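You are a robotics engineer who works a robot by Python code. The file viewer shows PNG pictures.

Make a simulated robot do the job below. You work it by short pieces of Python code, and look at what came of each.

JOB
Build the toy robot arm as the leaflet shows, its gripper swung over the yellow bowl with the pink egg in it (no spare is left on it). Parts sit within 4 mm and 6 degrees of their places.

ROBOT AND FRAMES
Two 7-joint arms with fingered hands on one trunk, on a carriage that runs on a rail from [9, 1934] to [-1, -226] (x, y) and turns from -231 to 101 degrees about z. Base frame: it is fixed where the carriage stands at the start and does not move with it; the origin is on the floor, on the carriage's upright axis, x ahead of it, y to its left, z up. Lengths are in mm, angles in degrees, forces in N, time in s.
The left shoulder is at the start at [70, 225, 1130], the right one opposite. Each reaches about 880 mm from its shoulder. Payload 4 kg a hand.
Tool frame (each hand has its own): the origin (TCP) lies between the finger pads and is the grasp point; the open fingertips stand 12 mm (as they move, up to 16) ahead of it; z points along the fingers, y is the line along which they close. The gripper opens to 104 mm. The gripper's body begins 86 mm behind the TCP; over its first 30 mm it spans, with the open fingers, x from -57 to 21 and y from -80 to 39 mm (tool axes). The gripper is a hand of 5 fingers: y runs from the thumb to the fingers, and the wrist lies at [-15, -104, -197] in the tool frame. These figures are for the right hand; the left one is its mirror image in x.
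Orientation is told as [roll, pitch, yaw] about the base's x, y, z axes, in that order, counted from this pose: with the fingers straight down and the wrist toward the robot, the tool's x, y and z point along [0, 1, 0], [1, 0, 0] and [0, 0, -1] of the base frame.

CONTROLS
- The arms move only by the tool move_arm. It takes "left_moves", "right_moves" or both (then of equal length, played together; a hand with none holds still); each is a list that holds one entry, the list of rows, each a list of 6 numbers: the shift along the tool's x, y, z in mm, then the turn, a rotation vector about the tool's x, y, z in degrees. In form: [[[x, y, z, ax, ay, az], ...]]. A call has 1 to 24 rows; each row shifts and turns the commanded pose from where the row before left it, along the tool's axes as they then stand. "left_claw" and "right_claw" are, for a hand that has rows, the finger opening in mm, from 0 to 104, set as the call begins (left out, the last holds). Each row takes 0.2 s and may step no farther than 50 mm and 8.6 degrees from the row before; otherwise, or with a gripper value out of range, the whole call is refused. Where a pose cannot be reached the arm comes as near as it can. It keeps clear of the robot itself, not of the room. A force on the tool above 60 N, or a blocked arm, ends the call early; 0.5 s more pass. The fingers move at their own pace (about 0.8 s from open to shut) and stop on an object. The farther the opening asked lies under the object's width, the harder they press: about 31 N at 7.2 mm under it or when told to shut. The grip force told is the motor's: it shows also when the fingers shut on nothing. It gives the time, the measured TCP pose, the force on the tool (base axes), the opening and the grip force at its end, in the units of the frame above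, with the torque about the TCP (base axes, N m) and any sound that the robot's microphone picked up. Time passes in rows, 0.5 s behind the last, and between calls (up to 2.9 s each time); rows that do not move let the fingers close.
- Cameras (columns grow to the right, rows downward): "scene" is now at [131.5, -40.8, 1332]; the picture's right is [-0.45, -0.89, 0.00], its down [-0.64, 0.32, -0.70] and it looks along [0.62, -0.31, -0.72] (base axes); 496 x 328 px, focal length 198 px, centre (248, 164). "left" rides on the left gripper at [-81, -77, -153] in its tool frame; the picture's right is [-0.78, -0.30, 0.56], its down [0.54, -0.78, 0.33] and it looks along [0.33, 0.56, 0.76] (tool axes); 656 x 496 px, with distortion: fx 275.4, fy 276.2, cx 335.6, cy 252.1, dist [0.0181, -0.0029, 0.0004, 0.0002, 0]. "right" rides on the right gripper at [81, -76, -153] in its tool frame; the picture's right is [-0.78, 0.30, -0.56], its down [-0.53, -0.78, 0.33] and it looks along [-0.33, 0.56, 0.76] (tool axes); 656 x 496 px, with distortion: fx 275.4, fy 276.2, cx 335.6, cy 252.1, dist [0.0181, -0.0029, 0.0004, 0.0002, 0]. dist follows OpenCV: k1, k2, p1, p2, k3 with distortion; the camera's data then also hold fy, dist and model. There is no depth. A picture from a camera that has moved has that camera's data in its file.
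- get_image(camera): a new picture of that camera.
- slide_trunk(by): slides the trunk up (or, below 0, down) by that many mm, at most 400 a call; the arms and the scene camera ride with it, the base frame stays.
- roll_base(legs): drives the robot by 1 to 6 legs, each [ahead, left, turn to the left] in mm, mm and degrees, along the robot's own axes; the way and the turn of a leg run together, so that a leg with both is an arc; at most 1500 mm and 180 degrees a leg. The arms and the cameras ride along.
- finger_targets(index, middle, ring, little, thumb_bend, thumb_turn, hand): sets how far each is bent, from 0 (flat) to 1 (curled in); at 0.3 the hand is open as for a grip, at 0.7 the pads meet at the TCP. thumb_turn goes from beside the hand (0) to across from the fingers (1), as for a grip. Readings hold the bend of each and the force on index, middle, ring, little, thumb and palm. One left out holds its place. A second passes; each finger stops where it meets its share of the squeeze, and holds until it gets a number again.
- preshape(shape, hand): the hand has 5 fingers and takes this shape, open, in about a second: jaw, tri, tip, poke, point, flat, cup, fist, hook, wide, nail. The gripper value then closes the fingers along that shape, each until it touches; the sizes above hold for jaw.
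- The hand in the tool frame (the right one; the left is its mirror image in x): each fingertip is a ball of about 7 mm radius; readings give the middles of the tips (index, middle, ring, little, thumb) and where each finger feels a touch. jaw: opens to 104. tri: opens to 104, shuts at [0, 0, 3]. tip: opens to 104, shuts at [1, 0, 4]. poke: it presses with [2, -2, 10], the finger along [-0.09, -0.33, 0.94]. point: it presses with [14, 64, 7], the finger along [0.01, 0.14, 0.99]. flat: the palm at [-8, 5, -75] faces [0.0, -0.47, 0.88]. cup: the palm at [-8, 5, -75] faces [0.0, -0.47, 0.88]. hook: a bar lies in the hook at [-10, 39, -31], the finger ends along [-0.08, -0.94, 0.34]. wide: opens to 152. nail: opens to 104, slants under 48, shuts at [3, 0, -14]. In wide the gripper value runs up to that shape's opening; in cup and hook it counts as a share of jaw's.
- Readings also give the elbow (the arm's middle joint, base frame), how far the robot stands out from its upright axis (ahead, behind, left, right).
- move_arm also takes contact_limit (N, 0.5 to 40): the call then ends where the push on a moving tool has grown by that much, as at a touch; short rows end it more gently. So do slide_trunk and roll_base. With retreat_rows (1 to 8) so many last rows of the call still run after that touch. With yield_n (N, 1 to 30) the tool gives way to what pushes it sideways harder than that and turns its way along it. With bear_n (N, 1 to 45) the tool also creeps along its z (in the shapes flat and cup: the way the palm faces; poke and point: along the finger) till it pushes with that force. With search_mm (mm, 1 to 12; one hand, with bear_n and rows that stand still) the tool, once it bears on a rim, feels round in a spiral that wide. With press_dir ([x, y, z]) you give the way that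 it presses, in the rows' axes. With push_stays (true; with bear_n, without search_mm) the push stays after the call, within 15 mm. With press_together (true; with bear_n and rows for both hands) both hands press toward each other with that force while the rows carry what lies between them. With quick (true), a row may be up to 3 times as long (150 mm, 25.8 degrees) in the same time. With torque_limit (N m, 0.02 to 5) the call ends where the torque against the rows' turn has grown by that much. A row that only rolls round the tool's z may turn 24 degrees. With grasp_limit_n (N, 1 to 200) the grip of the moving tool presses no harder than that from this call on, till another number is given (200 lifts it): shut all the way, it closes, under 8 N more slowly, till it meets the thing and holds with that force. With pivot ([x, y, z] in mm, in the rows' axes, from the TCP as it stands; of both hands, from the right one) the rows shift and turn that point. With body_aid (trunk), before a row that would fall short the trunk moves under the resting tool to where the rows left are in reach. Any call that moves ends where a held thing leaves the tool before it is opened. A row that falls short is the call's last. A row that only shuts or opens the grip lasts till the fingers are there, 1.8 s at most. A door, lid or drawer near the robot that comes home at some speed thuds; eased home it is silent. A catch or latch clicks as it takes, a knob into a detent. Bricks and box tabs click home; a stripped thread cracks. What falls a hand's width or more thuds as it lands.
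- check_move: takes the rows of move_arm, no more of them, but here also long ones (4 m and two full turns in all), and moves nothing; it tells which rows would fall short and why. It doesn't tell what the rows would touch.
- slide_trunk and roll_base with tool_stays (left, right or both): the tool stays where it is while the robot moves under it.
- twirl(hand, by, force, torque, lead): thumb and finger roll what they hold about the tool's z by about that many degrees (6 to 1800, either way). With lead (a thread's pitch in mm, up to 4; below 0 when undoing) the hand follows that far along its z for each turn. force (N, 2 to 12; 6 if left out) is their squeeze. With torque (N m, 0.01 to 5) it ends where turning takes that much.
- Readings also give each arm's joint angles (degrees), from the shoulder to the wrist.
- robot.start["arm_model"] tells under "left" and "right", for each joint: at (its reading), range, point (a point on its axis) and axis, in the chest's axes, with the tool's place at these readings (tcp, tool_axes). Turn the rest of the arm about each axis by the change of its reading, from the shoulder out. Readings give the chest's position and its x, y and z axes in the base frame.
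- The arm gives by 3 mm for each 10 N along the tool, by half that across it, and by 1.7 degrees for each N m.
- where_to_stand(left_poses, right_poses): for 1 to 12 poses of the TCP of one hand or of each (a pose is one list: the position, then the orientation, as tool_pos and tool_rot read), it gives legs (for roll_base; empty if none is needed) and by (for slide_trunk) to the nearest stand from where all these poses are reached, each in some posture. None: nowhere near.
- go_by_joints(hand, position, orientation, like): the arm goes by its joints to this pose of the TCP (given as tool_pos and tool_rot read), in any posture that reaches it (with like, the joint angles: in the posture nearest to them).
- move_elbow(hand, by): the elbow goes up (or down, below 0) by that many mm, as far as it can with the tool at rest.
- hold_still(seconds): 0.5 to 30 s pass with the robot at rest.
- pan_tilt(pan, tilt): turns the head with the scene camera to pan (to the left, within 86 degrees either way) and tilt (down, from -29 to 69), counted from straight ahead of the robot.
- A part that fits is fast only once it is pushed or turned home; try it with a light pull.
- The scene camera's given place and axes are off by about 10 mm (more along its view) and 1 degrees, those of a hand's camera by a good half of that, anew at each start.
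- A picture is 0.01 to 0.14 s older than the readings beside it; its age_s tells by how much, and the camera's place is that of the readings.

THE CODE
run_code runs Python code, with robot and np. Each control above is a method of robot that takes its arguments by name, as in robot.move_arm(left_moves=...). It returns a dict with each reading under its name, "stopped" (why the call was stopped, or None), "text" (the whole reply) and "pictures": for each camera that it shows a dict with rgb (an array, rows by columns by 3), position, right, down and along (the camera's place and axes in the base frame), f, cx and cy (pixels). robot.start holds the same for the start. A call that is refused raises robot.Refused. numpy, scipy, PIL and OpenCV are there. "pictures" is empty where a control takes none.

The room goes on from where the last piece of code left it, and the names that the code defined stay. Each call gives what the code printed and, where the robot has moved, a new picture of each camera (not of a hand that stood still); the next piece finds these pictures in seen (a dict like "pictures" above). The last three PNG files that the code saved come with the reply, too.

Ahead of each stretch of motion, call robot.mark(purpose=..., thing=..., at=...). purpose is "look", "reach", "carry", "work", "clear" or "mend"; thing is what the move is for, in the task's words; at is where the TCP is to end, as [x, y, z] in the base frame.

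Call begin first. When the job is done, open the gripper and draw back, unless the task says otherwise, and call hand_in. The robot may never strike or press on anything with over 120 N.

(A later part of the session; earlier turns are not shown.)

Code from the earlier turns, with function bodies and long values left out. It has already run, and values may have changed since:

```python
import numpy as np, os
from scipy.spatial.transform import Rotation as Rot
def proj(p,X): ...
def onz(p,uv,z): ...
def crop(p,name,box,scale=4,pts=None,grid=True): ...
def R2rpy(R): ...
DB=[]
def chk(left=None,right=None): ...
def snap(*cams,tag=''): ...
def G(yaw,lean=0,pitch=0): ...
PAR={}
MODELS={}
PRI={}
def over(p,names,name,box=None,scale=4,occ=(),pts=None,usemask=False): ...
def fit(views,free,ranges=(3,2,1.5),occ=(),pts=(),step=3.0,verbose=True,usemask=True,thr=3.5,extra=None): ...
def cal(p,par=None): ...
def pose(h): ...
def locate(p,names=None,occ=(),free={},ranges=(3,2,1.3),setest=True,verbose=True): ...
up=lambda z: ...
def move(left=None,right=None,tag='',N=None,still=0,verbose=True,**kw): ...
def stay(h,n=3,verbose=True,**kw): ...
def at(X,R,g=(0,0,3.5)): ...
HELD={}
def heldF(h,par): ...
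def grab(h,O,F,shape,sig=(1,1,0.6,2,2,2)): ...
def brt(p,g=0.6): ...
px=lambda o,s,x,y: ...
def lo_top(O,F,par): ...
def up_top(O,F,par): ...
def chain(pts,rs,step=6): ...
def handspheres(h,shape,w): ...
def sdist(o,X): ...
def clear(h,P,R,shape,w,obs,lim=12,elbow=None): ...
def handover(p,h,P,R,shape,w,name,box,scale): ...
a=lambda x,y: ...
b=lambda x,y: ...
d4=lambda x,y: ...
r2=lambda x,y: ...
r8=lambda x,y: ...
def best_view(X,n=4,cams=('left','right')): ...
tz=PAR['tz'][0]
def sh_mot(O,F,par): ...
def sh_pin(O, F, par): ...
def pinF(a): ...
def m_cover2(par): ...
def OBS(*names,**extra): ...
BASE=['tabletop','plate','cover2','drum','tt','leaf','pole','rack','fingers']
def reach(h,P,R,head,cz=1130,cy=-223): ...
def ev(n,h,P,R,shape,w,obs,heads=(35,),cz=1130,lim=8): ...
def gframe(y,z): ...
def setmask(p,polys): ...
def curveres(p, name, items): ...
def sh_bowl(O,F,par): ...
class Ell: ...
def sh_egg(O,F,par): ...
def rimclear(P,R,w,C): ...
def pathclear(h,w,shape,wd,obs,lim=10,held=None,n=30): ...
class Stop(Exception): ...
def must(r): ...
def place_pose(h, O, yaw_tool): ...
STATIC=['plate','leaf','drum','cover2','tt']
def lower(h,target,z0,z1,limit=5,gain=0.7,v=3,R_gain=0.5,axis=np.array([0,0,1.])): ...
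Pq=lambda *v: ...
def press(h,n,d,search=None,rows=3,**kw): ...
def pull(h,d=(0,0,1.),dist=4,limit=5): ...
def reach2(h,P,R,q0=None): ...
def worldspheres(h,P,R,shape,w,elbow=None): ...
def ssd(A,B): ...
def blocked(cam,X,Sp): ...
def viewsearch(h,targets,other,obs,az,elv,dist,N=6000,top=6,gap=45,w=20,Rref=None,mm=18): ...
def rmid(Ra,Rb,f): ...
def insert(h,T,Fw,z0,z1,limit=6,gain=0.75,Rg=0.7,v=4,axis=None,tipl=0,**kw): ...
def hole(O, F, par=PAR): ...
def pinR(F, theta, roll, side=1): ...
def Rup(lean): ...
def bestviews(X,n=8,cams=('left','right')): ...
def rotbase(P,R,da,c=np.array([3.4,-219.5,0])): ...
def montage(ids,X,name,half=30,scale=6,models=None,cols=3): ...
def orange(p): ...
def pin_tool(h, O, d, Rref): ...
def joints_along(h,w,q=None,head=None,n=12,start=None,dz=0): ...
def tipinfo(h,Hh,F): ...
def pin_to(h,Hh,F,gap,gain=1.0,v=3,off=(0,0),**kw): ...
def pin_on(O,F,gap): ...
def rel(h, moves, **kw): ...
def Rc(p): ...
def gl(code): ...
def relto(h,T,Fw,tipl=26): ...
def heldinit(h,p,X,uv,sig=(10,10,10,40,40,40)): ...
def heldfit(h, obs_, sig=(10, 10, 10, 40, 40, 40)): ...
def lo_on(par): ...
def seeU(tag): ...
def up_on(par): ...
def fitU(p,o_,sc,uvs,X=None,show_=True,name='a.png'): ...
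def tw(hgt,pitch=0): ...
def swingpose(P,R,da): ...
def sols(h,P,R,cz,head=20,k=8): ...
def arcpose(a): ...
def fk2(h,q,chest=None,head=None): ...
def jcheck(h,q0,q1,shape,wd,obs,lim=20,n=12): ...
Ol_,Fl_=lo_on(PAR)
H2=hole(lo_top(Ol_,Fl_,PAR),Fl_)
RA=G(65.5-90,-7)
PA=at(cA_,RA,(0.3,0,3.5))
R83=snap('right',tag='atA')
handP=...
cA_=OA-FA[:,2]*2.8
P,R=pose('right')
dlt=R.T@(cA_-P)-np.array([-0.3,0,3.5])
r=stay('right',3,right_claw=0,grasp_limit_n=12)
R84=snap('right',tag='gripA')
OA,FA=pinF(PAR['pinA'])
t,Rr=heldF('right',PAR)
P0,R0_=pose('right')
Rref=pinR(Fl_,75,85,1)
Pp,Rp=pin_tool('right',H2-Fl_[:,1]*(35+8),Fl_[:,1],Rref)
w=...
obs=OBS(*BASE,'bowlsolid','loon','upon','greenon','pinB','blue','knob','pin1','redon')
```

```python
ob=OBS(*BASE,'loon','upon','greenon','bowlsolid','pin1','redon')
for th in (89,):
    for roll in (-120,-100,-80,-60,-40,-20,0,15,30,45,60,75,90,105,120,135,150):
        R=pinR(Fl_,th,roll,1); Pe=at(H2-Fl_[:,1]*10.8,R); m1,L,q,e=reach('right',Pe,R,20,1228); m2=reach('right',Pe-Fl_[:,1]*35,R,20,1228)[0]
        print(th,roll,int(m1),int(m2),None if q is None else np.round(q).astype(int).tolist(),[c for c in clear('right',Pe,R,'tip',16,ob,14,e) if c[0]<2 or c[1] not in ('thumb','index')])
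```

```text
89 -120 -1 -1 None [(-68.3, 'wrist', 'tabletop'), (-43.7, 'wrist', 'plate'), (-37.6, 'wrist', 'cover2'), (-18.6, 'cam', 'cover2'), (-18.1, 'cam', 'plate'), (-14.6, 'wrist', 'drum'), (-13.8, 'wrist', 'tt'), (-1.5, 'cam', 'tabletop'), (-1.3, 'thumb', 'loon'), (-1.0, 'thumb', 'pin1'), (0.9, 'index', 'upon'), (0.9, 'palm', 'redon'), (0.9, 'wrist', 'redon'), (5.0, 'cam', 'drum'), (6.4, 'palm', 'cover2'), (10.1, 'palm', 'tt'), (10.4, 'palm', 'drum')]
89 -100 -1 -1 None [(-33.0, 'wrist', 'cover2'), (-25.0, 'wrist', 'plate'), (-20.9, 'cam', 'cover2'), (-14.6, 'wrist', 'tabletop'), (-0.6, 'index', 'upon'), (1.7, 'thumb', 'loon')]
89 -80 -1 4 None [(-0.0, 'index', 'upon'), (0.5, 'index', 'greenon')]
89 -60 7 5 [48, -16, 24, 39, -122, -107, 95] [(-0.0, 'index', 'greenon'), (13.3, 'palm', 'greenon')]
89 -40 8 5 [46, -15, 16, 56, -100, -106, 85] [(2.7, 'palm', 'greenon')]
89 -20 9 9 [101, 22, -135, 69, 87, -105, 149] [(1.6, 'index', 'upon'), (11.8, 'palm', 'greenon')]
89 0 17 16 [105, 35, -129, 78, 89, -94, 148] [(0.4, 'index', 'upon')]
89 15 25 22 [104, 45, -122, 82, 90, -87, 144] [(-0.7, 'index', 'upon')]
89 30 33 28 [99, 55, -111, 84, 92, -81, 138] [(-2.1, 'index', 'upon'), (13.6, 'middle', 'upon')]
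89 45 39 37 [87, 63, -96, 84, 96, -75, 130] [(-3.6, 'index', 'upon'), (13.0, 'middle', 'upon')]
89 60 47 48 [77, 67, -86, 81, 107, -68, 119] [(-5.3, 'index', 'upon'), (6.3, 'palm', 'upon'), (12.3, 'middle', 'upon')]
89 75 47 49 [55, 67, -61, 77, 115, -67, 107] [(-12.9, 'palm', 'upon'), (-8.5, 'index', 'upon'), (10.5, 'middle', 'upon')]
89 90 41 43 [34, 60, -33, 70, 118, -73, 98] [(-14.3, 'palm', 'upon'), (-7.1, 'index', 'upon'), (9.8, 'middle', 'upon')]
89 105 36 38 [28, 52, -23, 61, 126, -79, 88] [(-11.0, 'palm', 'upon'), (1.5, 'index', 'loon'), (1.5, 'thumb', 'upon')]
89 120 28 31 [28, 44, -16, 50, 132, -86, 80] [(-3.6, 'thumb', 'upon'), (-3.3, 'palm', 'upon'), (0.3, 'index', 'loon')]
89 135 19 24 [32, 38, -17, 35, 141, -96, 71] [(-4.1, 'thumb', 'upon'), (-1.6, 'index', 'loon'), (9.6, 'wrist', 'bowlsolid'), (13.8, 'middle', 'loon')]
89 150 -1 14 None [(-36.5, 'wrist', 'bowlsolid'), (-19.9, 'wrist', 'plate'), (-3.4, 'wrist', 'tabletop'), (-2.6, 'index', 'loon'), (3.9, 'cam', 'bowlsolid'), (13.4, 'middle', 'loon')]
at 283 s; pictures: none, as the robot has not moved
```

```python
Rref=pinR(Fl_,89,40,1)
Pp,Rp=pin_tool('right',H2-Fl_[:,1]*(35+14),Fl_[:,1],Rref); print(Pp,R2rpy(Rp))
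w=[(P0+np.array([-3,-3,22.]),R0_,11),(np.array([630,-590,870.]),rmid(R0_,Rp,0.08),28),(np.array([585,-510,935.]),rmid(R0_,Rp,0.5),42),(np.array([605,-400,960.]),Rp,40),(Pp,Rp,16)]
pathclear('right',w,'tip',14,obs,32,held=True,n=60); c=chk(right=w)
robot.mark(purpose='carry',thing='pin',at=[float(x) for x in Pp+Fl_[:,1]*34])
if 'every row is in reach' in c['text']:
    r=must(move(right=w))
    R85=snap('right',tag='prepin2'); S85=snap('scene')
    setmask(R85,[[(313,335),(320,320),(332,319),(340,326),(360,329),(368,305),(368,285),(345,299),(327,291),(335,275),(345,250),(372,225),(410,195),(656,190),(656,496),(530,496),(455,372),(380,392),(345,372),(318,356)]])
    over(brt(R85,0.7),['held_right','upon','loon','greenon','tt','cover2'],'a.png',(160,180,440,440),4.5,usemask=True,occ=['upon','loon','greenon'])
    crop(S85,'b.png',(165,160,235,230),12)
```

```text
[ 633.14 -364.45  958.43] [  0.22  40.7  -90.97]
path: [(1.9, ('held', 'tabletop'), 0), (3.2, ('held', 'plate'), 0), (4.1, ('index', 'tabletop'), 0), (4.4, ('thumb', 'tabletop'), 0), (6.6, ('index', 'rack'), 0), (9.4, ('ring', 'rack'), 0), (11.6, ('held', 'rack'), 1), (14.0, ('held', 'loon'), 59), (15.5, ('middle', 'rack'), 0), (17.6, ('little', 'rack'), 0), (18.0, ('thumb', 'rack'), 0), (18.8, ('held', 'upon'), 59), (19.2, ('held', 'bowlsolid'), 1), (20.8, ('thumb', 'plate'), 0), (28.2, ('cam', 'upon'), 0)]
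check (19 rows): every row is in reach
right fingertips at the last pose, as now bent (base frame): [[635.0, -371.0, 948.0], [624.0, -398.0, 1002.0], [608.0, -400.0, 1011.0], [596.0, -404.0, 1015.0], [634.0, -351.0, 966.0]]
t 287.5 stopped: None chest [-1.0, -221.8, 1225.1] [-3.5, -222.8, 19.9]
right [632.3, -363.4, 960.3] [0.2, 41.0, -90.8] F [0.0, -0.9, -0.3] M [-0.02, 0.0, -0.02] w 12.4 gf 11.8 tip ff [11.2, 0.0, 0.0, 0.1, 11.3, 0.2] 
   q [47.1, 56.8, -38.1, 94.5, 71.4, -101.7, 135.9] el [379.5, -620.7, 1106.0]
at 288 s; pictures: scene, right, a.png, b.png
```

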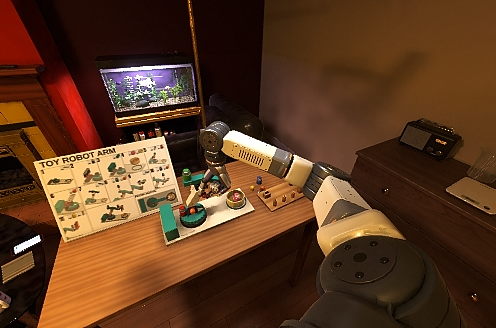

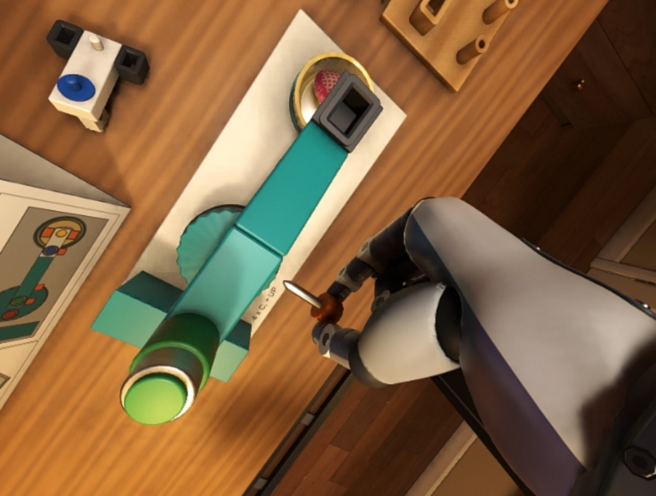

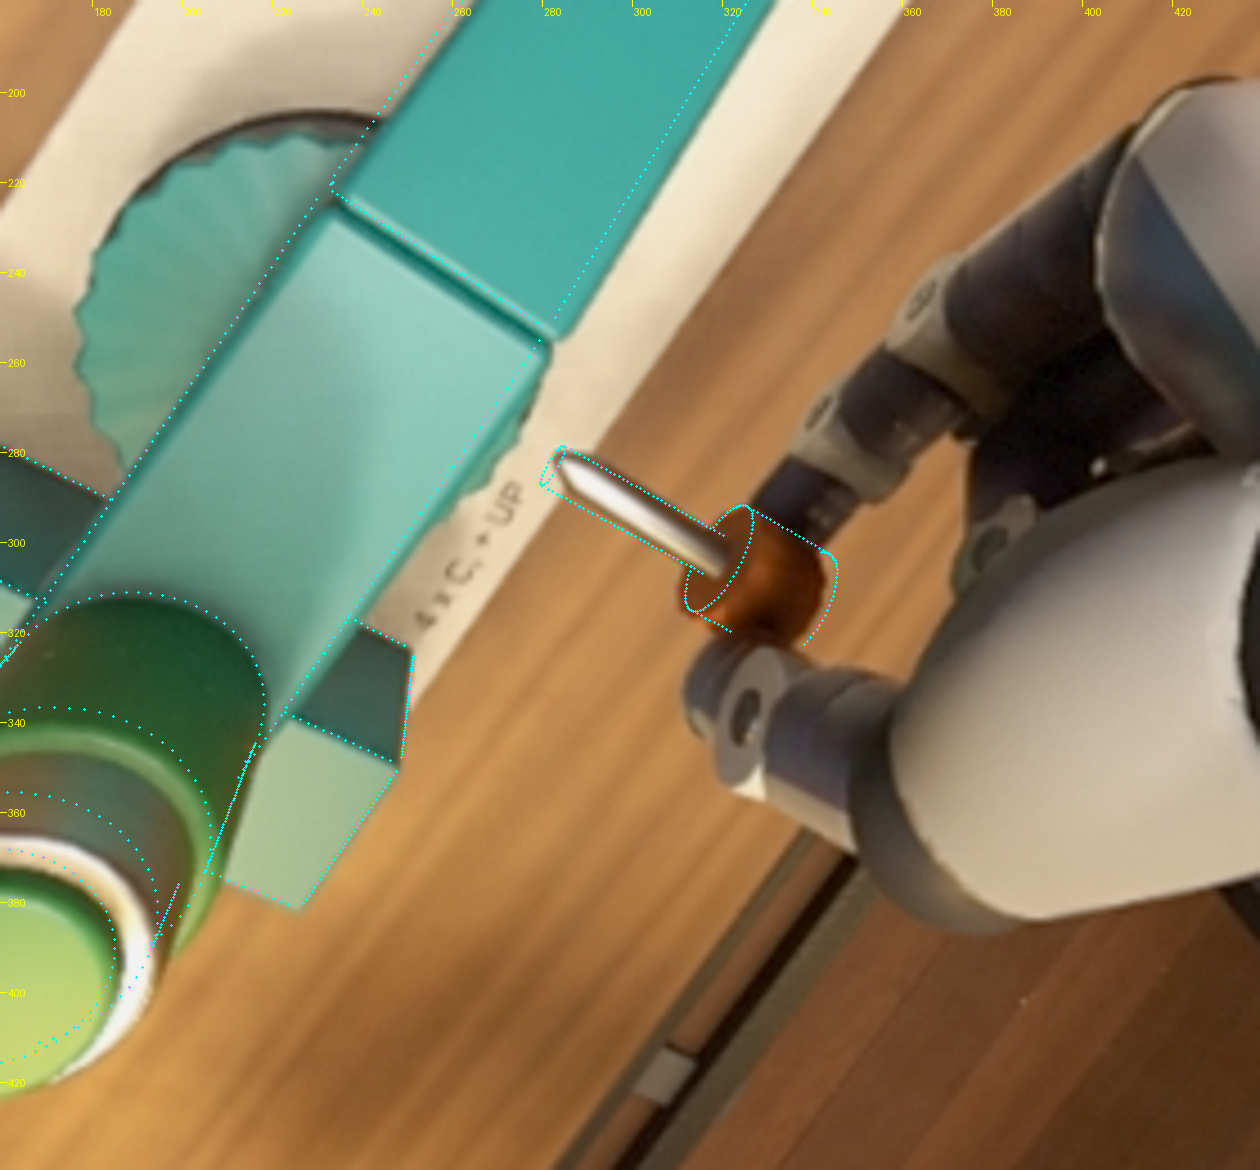

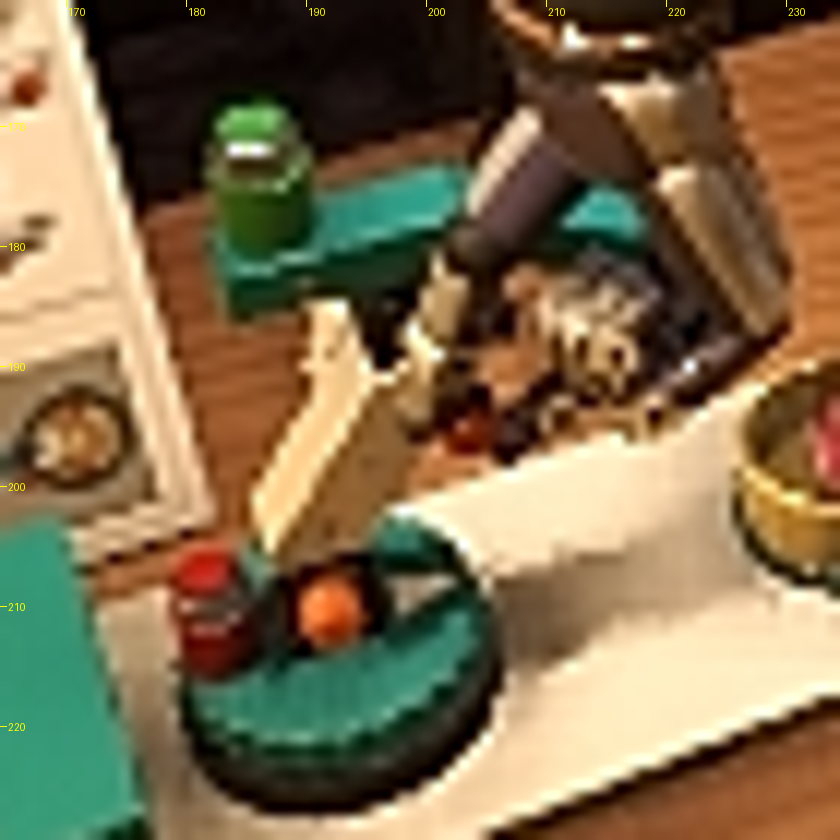

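```python
import inspect
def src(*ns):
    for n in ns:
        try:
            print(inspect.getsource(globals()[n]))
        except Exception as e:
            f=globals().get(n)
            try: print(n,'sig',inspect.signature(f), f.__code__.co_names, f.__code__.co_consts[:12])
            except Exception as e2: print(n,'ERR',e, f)
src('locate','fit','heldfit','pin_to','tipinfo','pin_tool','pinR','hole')
```

```text
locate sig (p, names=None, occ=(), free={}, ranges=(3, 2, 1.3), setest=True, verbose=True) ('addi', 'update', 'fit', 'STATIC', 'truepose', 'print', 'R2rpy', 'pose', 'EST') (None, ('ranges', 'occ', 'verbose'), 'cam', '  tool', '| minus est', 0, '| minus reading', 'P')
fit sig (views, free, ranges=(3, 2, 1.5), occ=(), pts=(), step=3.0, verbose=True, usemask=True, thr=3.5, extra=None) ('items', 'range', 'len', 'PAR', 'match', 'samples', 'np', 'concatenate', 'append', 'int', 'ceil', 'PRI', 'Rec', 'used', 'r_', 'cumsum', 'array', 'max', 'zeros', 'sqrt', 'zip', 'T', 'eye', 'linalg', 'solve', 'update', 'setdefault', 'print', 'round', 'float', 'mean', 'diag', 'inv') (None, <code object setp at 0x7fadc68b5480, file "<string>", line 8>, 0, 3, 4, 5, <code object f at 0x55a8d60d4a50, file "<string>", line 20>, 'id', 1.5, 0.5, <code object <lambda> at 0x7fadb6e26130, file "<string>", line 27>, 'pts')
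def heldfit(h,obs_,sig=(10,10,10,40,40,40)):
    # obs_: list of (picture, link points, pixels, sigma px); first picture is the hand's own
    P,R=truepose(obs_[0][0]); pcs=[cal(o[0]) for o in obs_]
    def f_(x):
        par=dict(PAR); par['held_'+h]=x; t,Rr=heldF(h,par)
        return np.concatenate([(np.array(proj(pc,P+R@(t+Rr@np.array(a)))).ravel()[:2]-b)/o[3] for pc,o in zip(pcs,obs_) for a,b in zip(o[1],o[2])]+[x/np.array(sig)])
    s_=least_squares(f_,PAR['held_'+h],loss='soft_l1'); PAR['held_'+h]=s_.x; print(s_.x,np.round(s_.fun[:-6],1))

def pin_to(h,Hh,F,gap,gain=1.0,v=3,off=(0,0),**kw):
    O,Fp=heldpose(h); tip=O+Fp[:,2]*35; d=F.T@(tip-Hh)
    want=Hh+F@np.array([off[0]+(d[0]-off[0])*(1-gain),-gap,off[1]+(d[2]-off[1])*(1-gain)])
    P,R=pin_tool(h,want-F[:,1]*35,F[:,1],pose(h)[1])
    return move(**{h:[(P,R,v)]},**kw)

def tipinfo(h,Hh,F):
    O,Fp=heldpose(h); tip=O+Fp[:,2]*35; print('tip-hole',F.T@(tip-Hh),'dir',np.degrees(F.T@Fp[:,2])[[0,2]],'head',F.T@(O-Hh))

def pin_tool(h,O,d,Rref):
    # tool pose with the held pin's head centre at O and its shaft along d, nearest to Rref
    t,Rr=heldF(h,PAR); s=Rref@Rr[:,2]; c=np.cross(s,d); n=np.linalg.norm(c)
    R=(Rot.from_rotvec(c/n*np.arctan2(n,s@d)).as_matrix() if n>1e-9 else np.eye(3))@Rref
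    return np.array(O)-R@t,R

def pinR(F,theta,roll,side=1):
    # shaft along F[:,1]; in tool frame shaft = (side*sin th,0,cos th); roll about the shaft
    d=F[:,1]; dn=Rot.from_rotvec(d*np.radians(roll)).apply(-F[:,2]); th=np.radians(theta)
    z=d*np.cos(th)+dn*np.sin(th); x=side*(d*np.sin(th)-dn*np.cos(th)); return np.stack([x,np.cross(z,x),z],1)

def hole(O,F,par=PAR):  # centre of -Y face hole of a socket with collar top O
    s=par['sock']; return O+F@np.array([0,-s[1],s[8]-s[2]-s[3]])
at 288 s; pictures: none, as the robot has not moved
```

```python
print(list(MODELS.keys()))
locate(R85,['plate','leaf','cover2','drum'],occ=['loon','upon','greenon','redon','tt','held_right','bowlsolid'])
over(R85,['tt','loon','upon','greenon','redon','held_right','pin1','plate','cover2','drum'],'a.png',box=(0,0,656,496),scale=2,occ=['loon','upon','greenon','redon','tt','held_right'],usemask=True)
crop(R85,'b.png',(0,0,656,496),2) if False else None
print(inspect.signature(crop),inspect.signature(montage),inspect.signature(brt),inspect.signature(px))
```

```text
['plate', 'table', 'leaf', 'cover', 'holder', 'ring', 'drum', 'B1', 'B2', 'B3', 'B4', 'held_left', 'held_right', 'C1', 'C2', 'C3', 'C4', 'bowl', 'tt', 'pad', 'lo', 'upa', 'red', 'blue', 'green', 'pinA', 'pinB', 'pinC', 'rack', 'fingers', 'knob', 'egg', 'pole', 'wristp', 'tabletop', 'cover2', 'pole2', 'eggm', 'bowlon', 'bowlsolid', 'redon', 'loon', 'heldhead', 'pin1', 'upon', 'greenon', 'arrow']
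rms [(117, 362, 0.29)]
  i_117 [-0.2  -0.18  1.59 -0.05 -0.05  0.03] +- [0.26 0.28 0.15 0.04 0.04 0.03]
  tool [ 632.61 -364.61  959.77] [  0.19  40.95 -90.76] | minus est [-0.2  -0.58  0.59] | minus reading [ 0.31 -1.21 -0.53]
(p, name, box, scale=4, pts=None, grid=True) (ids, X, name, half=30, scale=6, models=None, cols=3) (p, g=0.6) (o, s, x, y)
at 288 s; pictures: a.png
```

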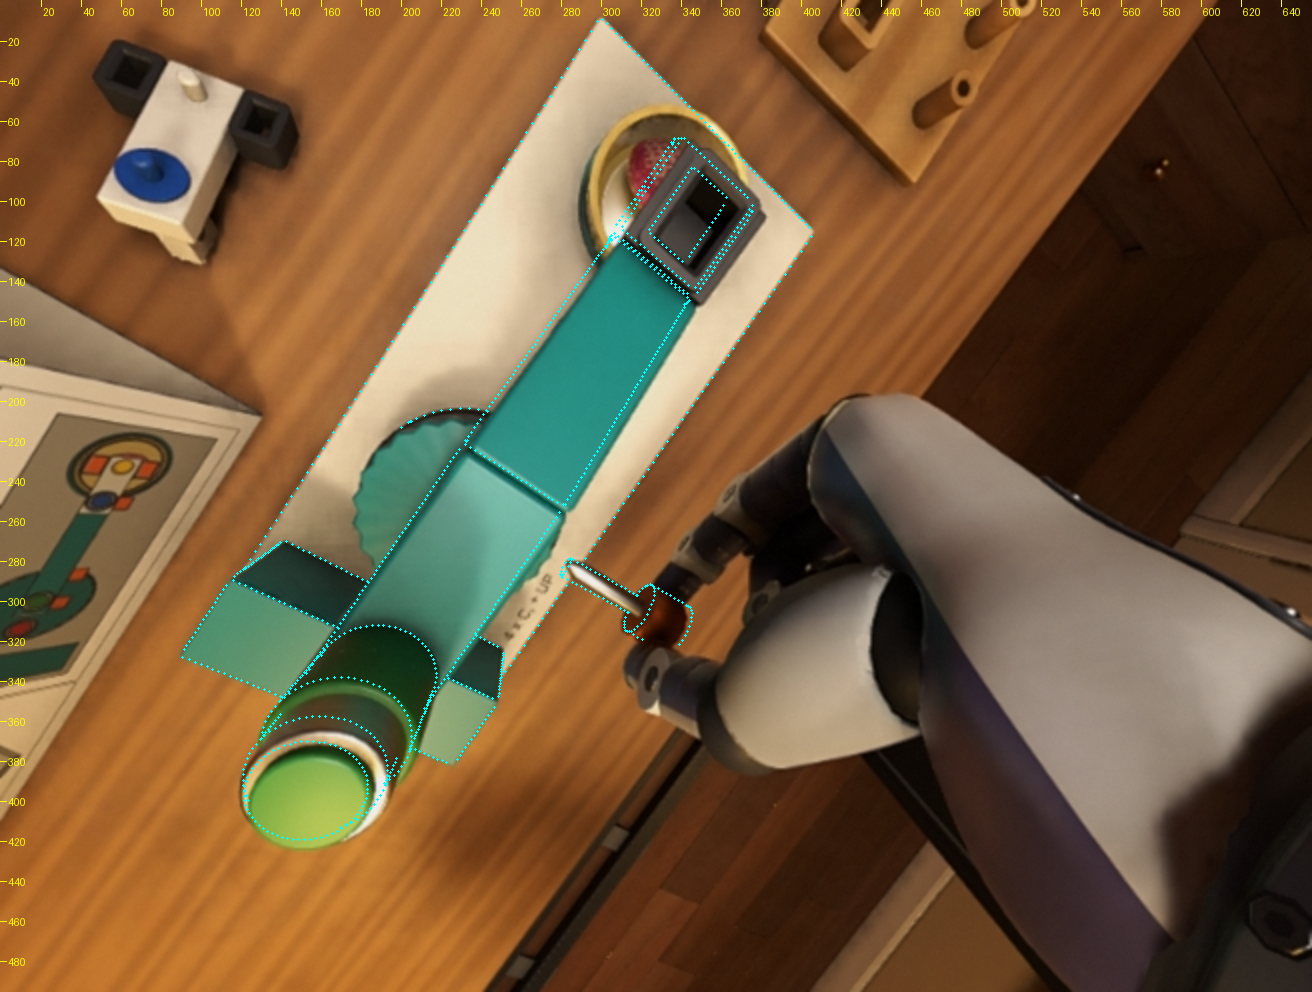

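```python
print(cal(R85)['position'], S85['id'], R85['id'], [ (p['id'],p['cam'],round(p['time'])) for p in DB[-12:]] if isinstance(DB,list) else list(DB.keys())[-12:])
over(S85,['tt','loon','upon','greenon','redon','held_right','pin1'],'a.png',box=None,scale=8,occ=['loon','upon','greenon','redon','tt'])
print(PRI['loT'],PRI['upT'],PRI['held_right'],PAR['held_right'],HELD['right'])
```

```text
Traceback (most recent call last):
  File "code197", line 2, in <module>
    print(cal(R85)['position'], S85['id'], R85['id'], [ (p['id'],p['cam'],round(p['time'])) for p in DB[-12:]] if isinstance(DB,list) else list(DB.keys())[-12:])
                                                                          ~~~~~^^^^^^^^^^^
TypeError: type NoneType doesn't define __round__ method
at 288 s; pictures: none, as the robot has not moved
```

```python
print(cal(R85)['position'], S85['id'], R85['id'], [ (p['id'],p['cam']) for p in DB[-14:]])
over(S85,['tt','loon','upon','greenon','redon','held_right','pin1'],'a.png',box=None,scale=8,occ=['loon','upon','greenon','redon','tt'])
print(PRI['loT'],PRI['upT'],PRI['held_right'],PAR['held_right'],HELD['right'])
```

```text
[ 710.96 -408.42 1116.96] 118 117 [(105, 'right'), (106, 'right'), (107, 'right'), (108, 'right'), (109, 'right'), (110, 'right'), (111, 'right'), (112, 'scene'), (113, 'right'), (114, 'right'), (115, 'right'), (116, 'right'), (117, 'right'), (118, 'scene')]
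Traceback (most recent call last):
  File "code198", line 3, in <module>
    over(S85,['tt','loon','upon','greenon','redon','held_right','pin1'],'a.png',box=None,scale=8,occ=['loon','upon','greenon','redon','tt'])
    ~~~~^^^^^^^^^^^^^^^^^^^^^^^^^^^^^^^^^^^^^^^^^^^^^^^^^^^^^^^^^^^^^^^^^^^^^^^^^^^^^^^^^^^^^^^^^^^^^^^^^^^^^^^^^^^^^^^^^^^^^^^^^^^^^^^^^^^^
KeyError: 'other'
at 288 s; pictures: none, as the robot has not moved
```

```python
over(S85,['tt','loon','upon','greenon','redon','pin1'],'a.png',box=None,scale=8,occ=['loon','upon','greenon','redon','tt'])
print(PRI['loT'],PRI['upT'],PRI['held_right'],PAR['held_right'],HELD['right'])
```

```text
(array([1. , 0.7, 0. , 0. ]), array([0.4, 1. , 1.5, 3. ])) (array([0., 2., 0., 0.]), array([0.5, 1.5, 1.5, 3. ])) (array([0., 0., 0., 0., 0., 0.]), array([1.5, 1.5, 1.5, 4. , 4. , 4. ])) [0. 0. 0. 0. 0. 0.] (array([ 3.33, -0.12,  3.76]), array([[ 0.02,  0.02,  1.  ],
       [-0.  ,  1.  , -0.02],
       [-1.  , -0.  ,  0.02]]), <function sh_pin at 0x7fadb59cc5e0>)
at 288 s; pictures: a.png
```

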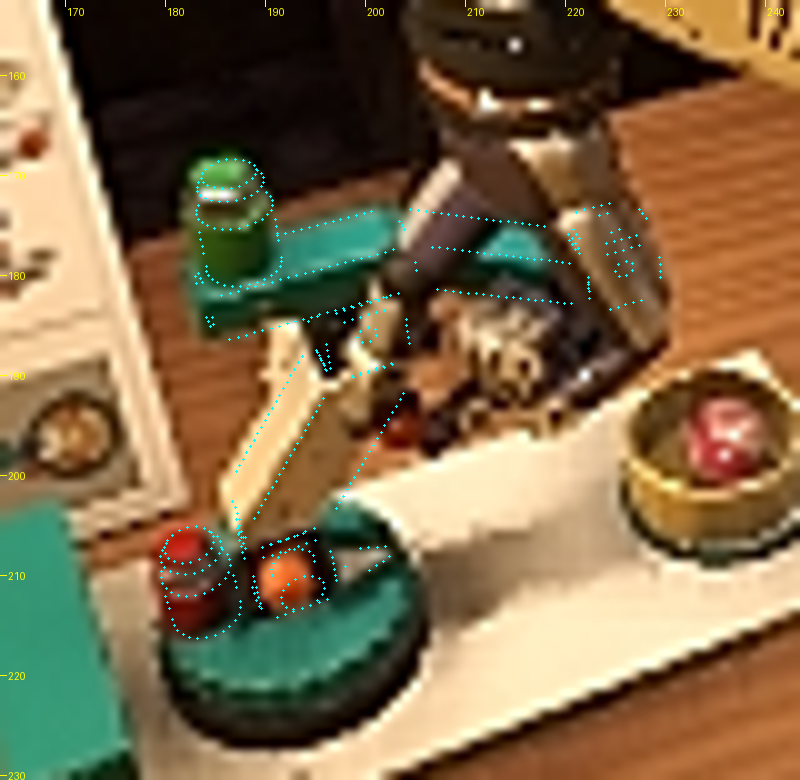

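```python
Ol_,Fl_=lo_on(PAR); H2=hole(lo_top(Ol_,Fl_,PAR),Fl_)
print(H2,R2rpy(Fl_) if False else np.degrees(Rot.from_matrix(Fl_).as_euler('ZYX')))
print(bestviews(H2))
for i in range(104,119):
    p=[q for q in DB if q['id']==i][0]
    print(i,p['cam'],p['tag'],np.round(p['position']),np.round(np.array(proj(cal(p),H2)).ravel()))
```

```text
[ 685.52 -361.47  955.68] [-89.41   0.71   0.01]
[(90, 114, 54, 'right', 'overpeg', [515, 375]), (90, 116, 56, 'right', 'onpeg', [524, 375]), (92, 126, 57, 'right', 'redon', [561, 377]), (147, 210, 16, 'left', 'in1', [172, 21]), (152, 160, 30, 'right', 'precover', [331, 161]), (152, 160, 33, 'right', 'overcells', [329, 162]), (152, 160, 35, 'right', 'overholder', [329, 162]), (152, 160, 37, 'right', 'coverdown', [329, 163])]
104 right swung [ 628. -377. 1154.] [317. 344.]
105 right besideBlock [ 463. -229. 1098.] [430. 228.]
106 right push20 [ 453. -303. 1098.] [413. 222.]
107 right push78 [ 542. -481. 1096.] [355. 185.]
108 right preG [ 451. -628. 1008.] [  81. -325.]
109 right atG [ 451. -630.  964.] [  73. -472.]
110 right gripG [ 451. -630.  964.] [  73. -473.]
111 right overPegG [ 616. -287. 1193.] [325. 371.]
112 scene  [ 135. -253. 1447.] [200. 186.]
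113 right onPegG [ 620. -288. 1178.] [327. 370.]
114 right preA [ 653. -455.  980.] [801. 508.]
115 right atA [ 640. -473.  938.] [615. 513.]
116 right gripA [ 640. -476.  935.] [603. 509.]
117 right prepin2 [ 713. -408. 1127.] [261. 270.]
118 scene  [ 135. -252. 1445.] [200. 186.]
at 288 s; pictures: none, as the robot has not moved
```

```python
montage([104,105,106,107,111,113],H2,'a.png',half=45,scale=4,models=['loon','upon'])
bak={k:PAR[k].copy() for k in ['tt','loT','upT']}
OCC=['loon','upon','greenon','redon','tt','held_right','bowlsolid']
import copy
print([ (k,type(v)) for k,v in [('STATIC',STATIC)]], STATIC)
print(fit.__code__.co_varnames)
```

```text
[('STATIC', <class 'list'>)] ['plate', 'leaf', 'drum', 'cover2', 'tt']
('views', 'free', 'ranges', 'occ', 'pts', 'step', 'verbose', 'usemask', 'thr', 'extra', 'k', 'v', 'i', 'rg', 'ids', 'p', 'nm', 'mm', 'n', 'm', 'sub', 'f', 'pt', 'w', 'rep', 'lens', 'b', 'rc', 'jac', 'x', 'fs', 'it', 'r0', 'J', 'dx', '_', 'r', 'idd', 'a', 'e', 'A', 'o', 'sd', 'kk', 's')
at 288 s; pictures: a.png
```

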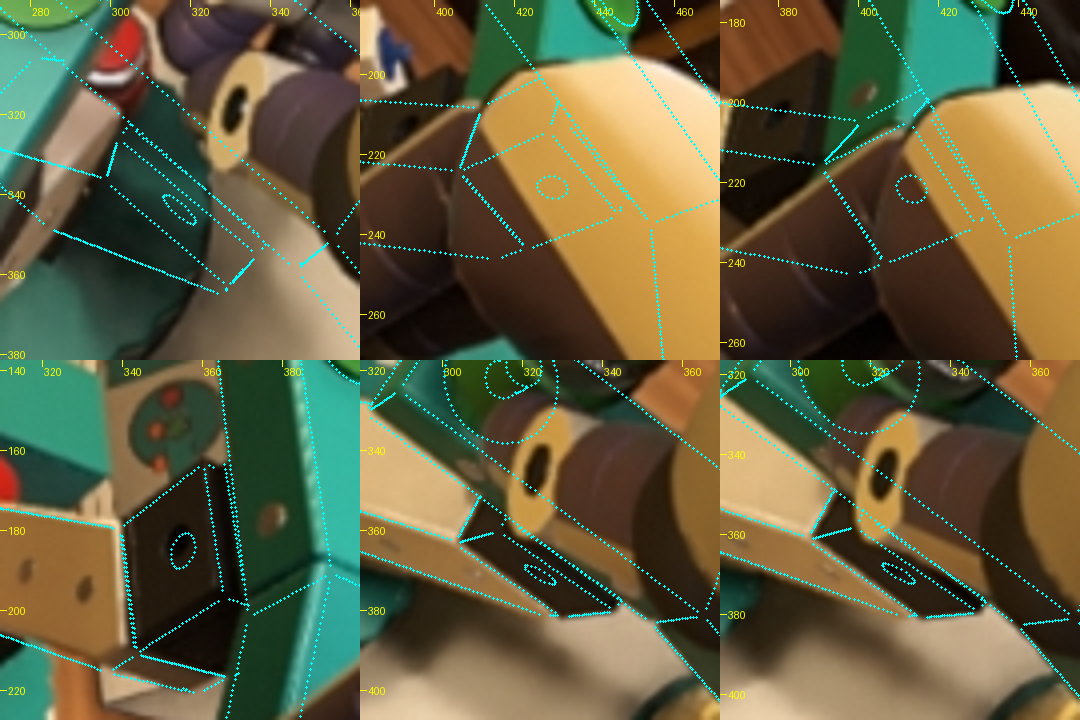

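```python
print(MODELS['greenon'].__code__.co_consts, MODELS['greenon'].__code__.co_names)
for k in bak: PAR[k]=bak[k].copy()
fit([(R85,['upon','plate','leaf','cover2','drum'])],{'upT':[0,1,2,3],'loT':[1,2,3],'i_117':[0,1,2,3,4,5]},ranges=(6,4,2,1.3),occ=OCC)
Ol_,Fl_=lo_on(PAR); print(hole(lo_top(Ol_,Fl_,PAR),Fl_), up_top(*up_on(PAR),PAR))
over(R85,['tt','loon','upon','greenon','held_right'],'a.png',box=(100,50,400,440),scale=3,occ=OCC,usemask=True)
```

```text
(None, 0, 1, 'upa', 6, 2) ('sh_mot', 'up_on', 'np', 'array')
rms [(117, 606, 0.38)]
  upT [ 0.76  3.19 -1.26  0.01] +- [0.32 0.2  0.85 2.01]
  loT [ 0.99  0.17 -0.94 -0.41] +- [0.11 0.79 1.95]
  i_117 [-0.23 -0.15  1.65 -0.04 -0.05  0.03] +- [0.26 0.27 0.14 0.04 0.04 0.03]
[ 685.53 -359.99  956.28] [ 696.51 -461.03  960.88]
at 288 s; pictures: a.png
```

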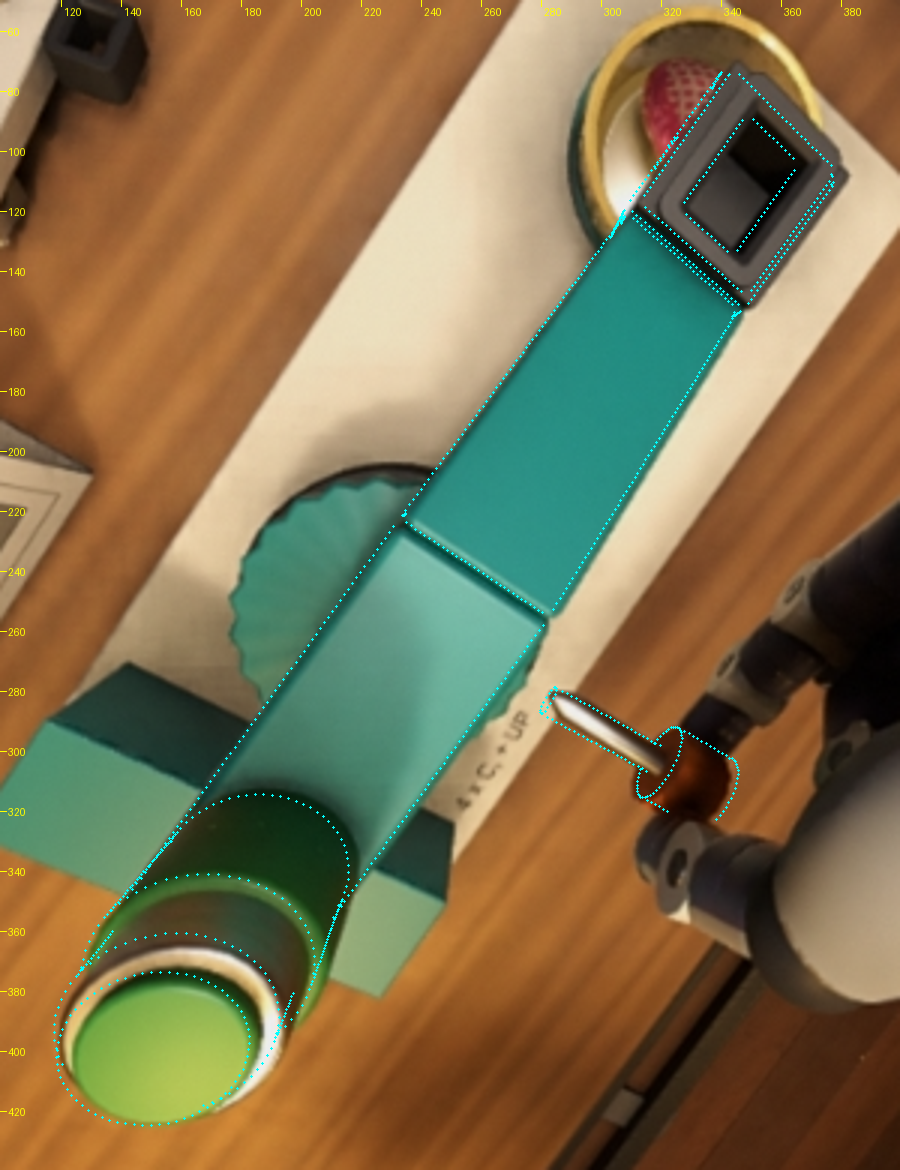

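```python
over(brt(R85,0.6),['upon'],'a.png',box=(295,60,395,165),scale=10,occ=OCC)
over(brt(R85,0.7),['upon','greenon'],'b.png',box=(105,295,245,440),scale=7,occ=OCC)
over(brt(R85,0.6),['held_right'],'c.png',box=(265,260,365,340),scale=11,occ=[])
print(PAR['upa'],PAR['lo'],PAR['sock'],PAR['ten'],PAR['pin'])
```

```text
[-51.14  20.66  19.19 100.2  -30.08  13.18 -35.85  26.03  -4.2 ] [40.4  68.46  9.78 26.43 13.18] [14.74 13.74 33.72  4.   13.91 12.21 10.11  6.1  24.82  3.54  0.12] [ 9.82  5.64 26.    2.2   1.8  14.42  3.71] [ 8.2 15.   3.  27.5]
at 288 s; pictures: a.png, b.png, c.png
```

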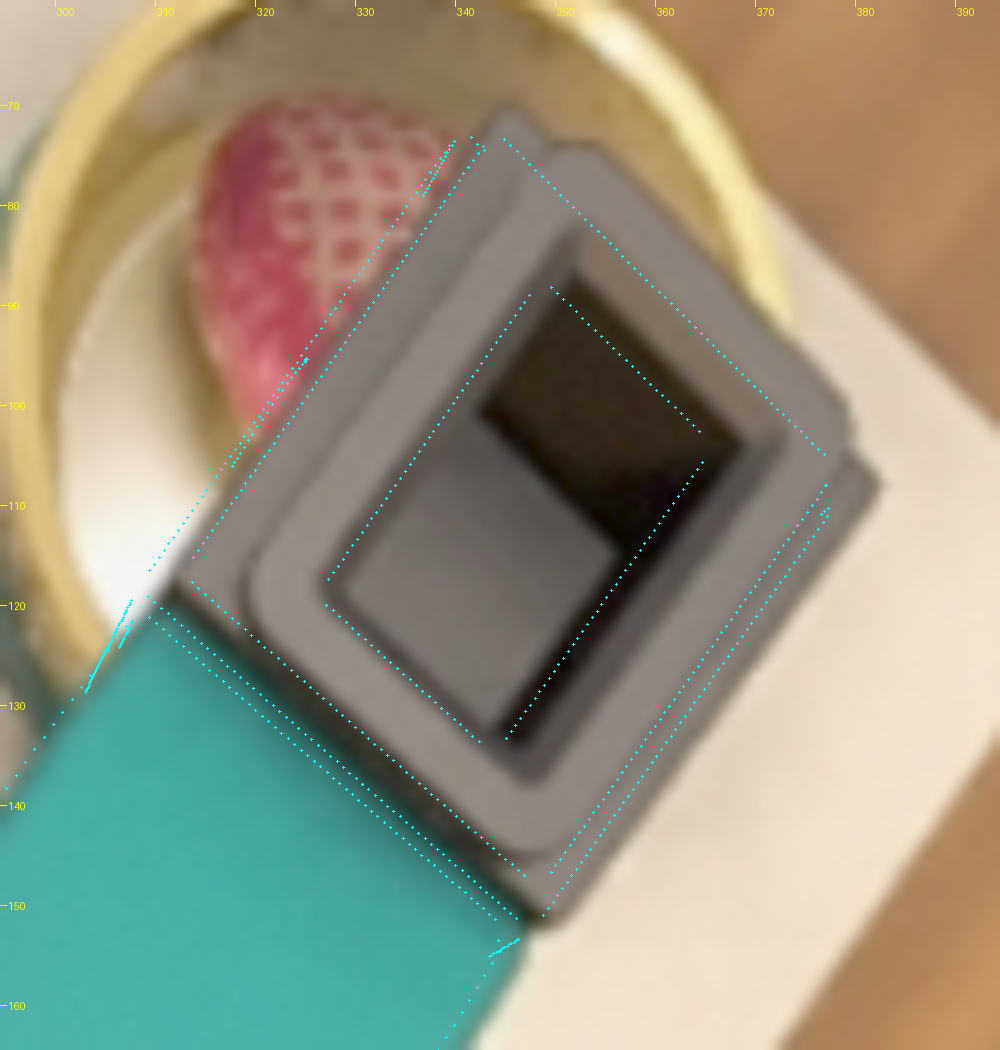

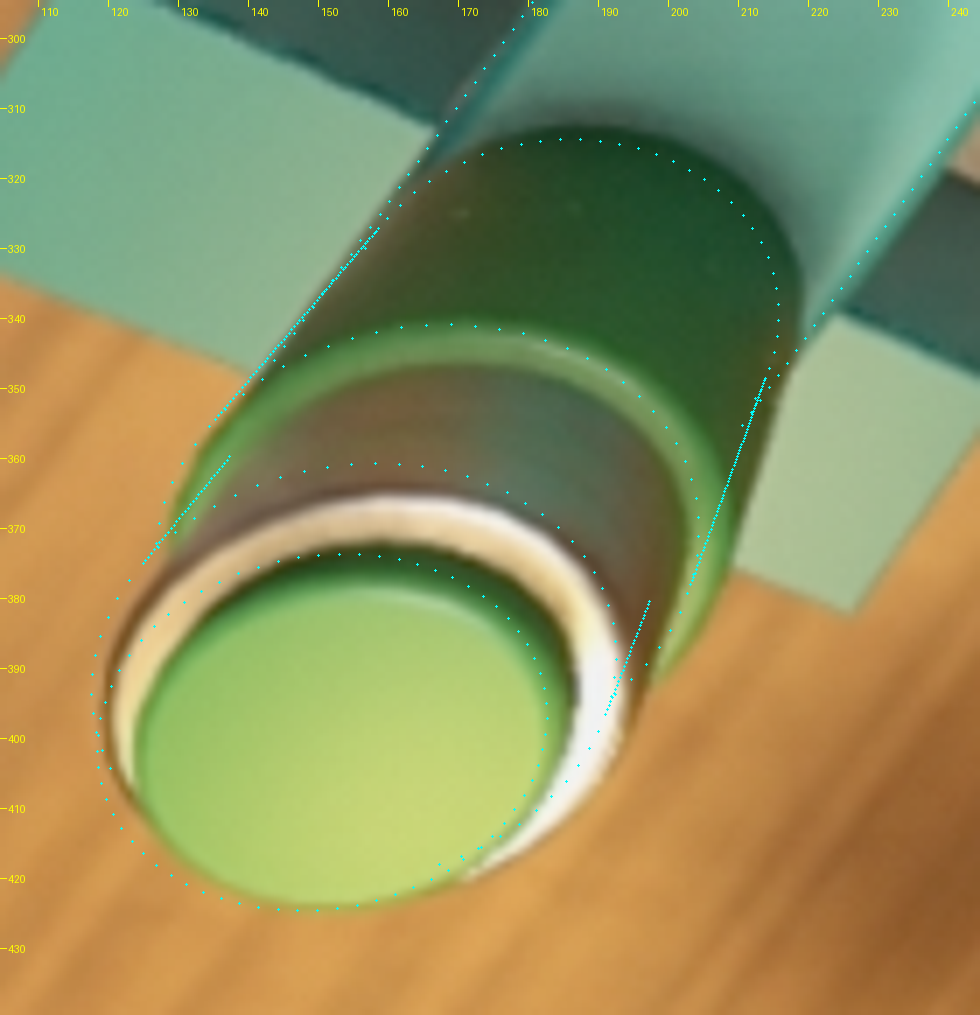

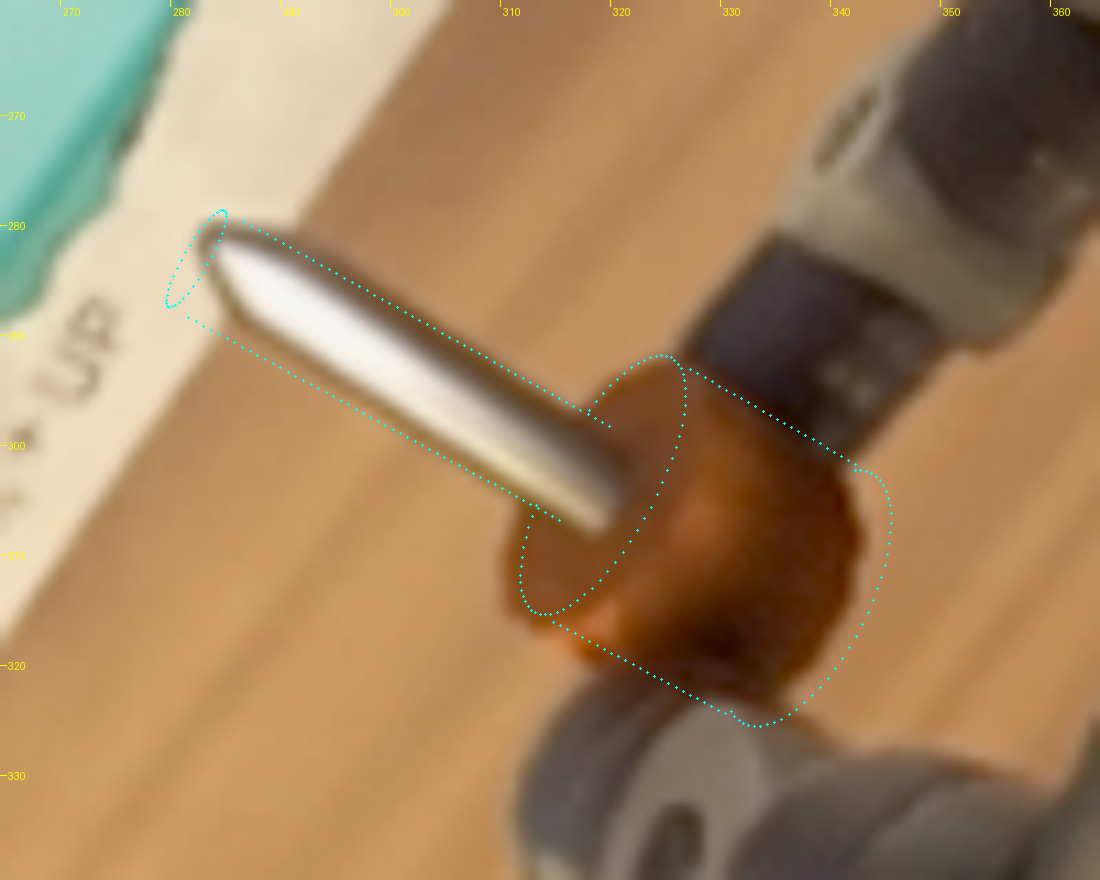

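```python
pc=cal(R85)
def upP(par):
    O,F=up_on(par); return O,F
s=PAR['sock']; a=PAR['upa']
blk=[((a[3]+s[0],s[1],a[8]-4),(345.5,69.3)),((a[3]+s[0],-s[1],a[8]-4),(383,108)),((a[3]-s[0],-s[1],a[8]-4),(349.5,152.7)),((a[3]-s[0],s[1],a[8]-4),(311.2,118))]
# direct back-projection of the block's top corners
for z in (957,958,960,962):
    Q=np.array([onz(pc,uv,z) if False else np.array(onz(pc,*uv,z)) for X,uv in blk]) if onz.__code__.co_argcount==4 else np.array([onz(pc,uv,z) for X,uv in blk])
    print(z,Q.mean(0),[round(np.linalg.norm(Q[i]-Q[(i+1)%4]),2) for i in range(4)],np.degrees(np.arctan2(*(Q[0]+Q[1]-Q[2]-Q[3])[[1,0]])))
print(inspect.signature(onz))
over(brt(R85,0.7),['upon'],'a.png',box=(215,200,305,280),scale=11,occ=OCC)
```

```text
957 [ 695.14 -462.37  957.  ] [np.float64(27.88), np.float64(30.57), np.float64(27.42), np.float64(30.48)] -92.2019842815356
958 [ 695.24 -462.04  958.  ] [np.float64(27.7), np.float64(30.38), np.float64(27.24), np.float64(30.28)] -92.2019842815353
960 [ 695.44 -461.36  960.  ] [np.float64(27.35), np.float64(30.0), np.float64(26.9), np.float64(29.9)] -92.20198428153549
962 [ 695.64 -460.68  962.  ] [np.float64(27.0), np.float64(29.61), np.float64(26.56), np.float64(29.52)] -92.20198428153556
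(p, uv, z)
at 288 s; pictures: a.png
```

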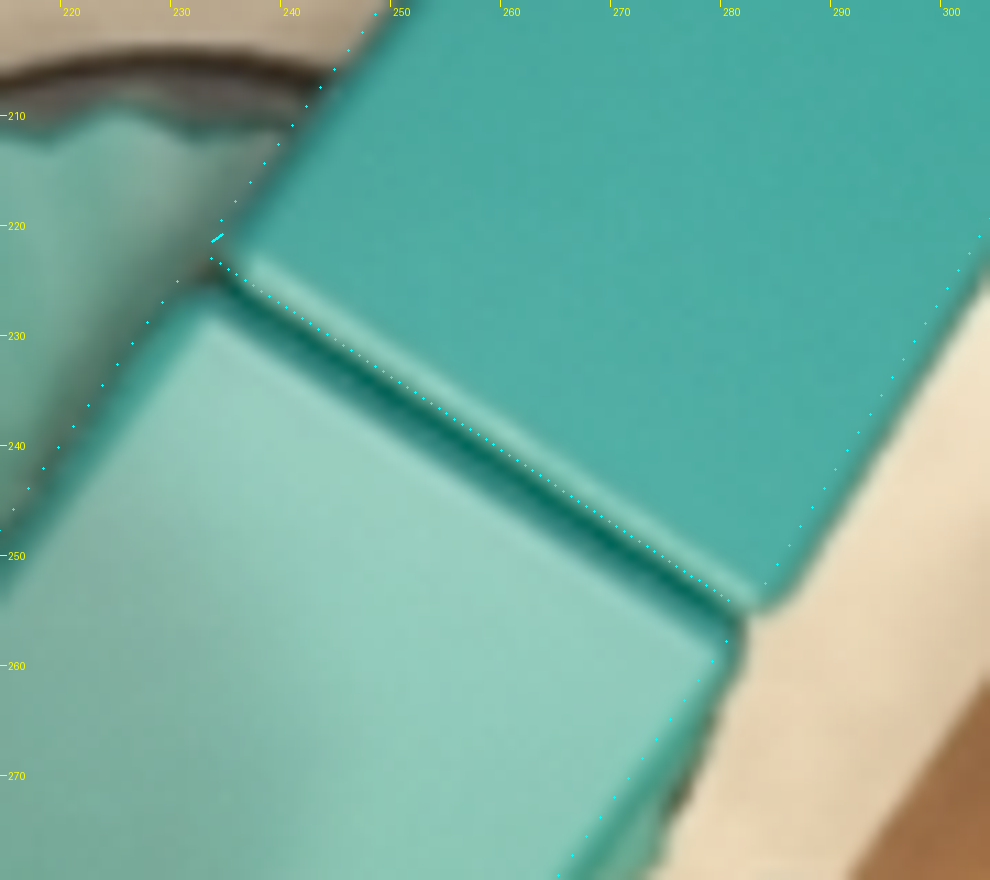

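```python
from scipy.optimize import least_squares
for k in bak: PAR[k]=bak[k].copy()
ptsU=blk+[((a[1],a[5],a[7]),(234.8,224.3)),((a[1],-a[5],a[7]),(284.3,256.6)),((a[6],0,a[7]+2+38),(153.8,400.3))]
print(MODELS['greenon'](PAR)[0].__dict__)
def fU(x):
    par=dict(PAR); par['loT']=np.r_[bak['loT'][0],x[:3]]; par['upT']=x[3:7]
    O,F=up_on(par); r=[(np.array(proj(pc,O+F@np.array(X))).ravel()[:2]-uv)/1.0 for X,uv in ptsU]
    return np.concatenate(r+[(x[:3]-bak['loT'][1:])/np.array([0.5,1.2,2.5]),(x[3:]-np.array([0,1.0,0,0]))/np.array([0.5,1.5,2,2.5])])
s_=least_squares(fU,np.r_[bak['loT'][1:],bak['upT']]); print(s_.x,np.round(s_.fun,1))
PAR['loT']=np.r_[bak['loT'][0],s_.x[:3]]; PAR['upT']=s_.x[3:7]
Ol_,Fl_=lo_on(PAR); H2=hole(lo_top(Ol_,Fl_,PAR),Fl_); print(H2, up_top(*up_on(PAR),PAR))
over(R85,['tt','loon','upon','greenon','held_right'],'a.png',box=(100,50,400,440),scale=3,occ=OCC,usemask=True)
```

```text
{'O': array([ 701.25, -326.79,  990.53]), 'F': array([[-0.01,  1.  ,  0.05],
       [-1.  , -0.01, -0.04],
       [-0.04, -0.05,  1.  ]]), 'name': '', 'P': array([[ 12.7 ,   0.  ],
       [ 12.08,   3.92],
       [ 10.27,   7.46],
       [  7.46,  10.27],
       [  3.92,  12.08],
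       [  0.  ,  12.7 ],
       [ -3.92,  12.08],
       [ -7.46,  10.27],
       [-10.27,   7.46],
       [-12.08,   3.92],
       [-12.7 ,   0.  ],
       [-12.08,  -3.92],
       [-10.27,  -7.46],
       [ -7.46, -10.27],
       [ -3.92, -12.08],
       [ -0.  , -12.7 ],
       [  3.92, -12.08],
       [  7.46, -10.27],
       [ 10.27,  -7.46],
       [ 12.08,  -3.92]]), 'sg': np.float64(1.0), 'w0': 0, 'w1': np.float64(24.0), 'edges': True, 'skip': (), 'r': np.float64(12.7)}
[ 1.68 -0.34  0.41 -2.6   0.09 -1.22 -1.25] [-0.5  1.6 -1.2  0.3  1.1 -1.6  1.1 -1.4  1.3 -3.4  2.1 -1.7 -1.6  4.5  1.9 -0.3 -0.6 -5.2 -0.6 -0.6 -0.5]
[ 685.01 -362.8   955.04] [ 695.12 -463.33  959.22]
at 288 s; pictures: a.png
```

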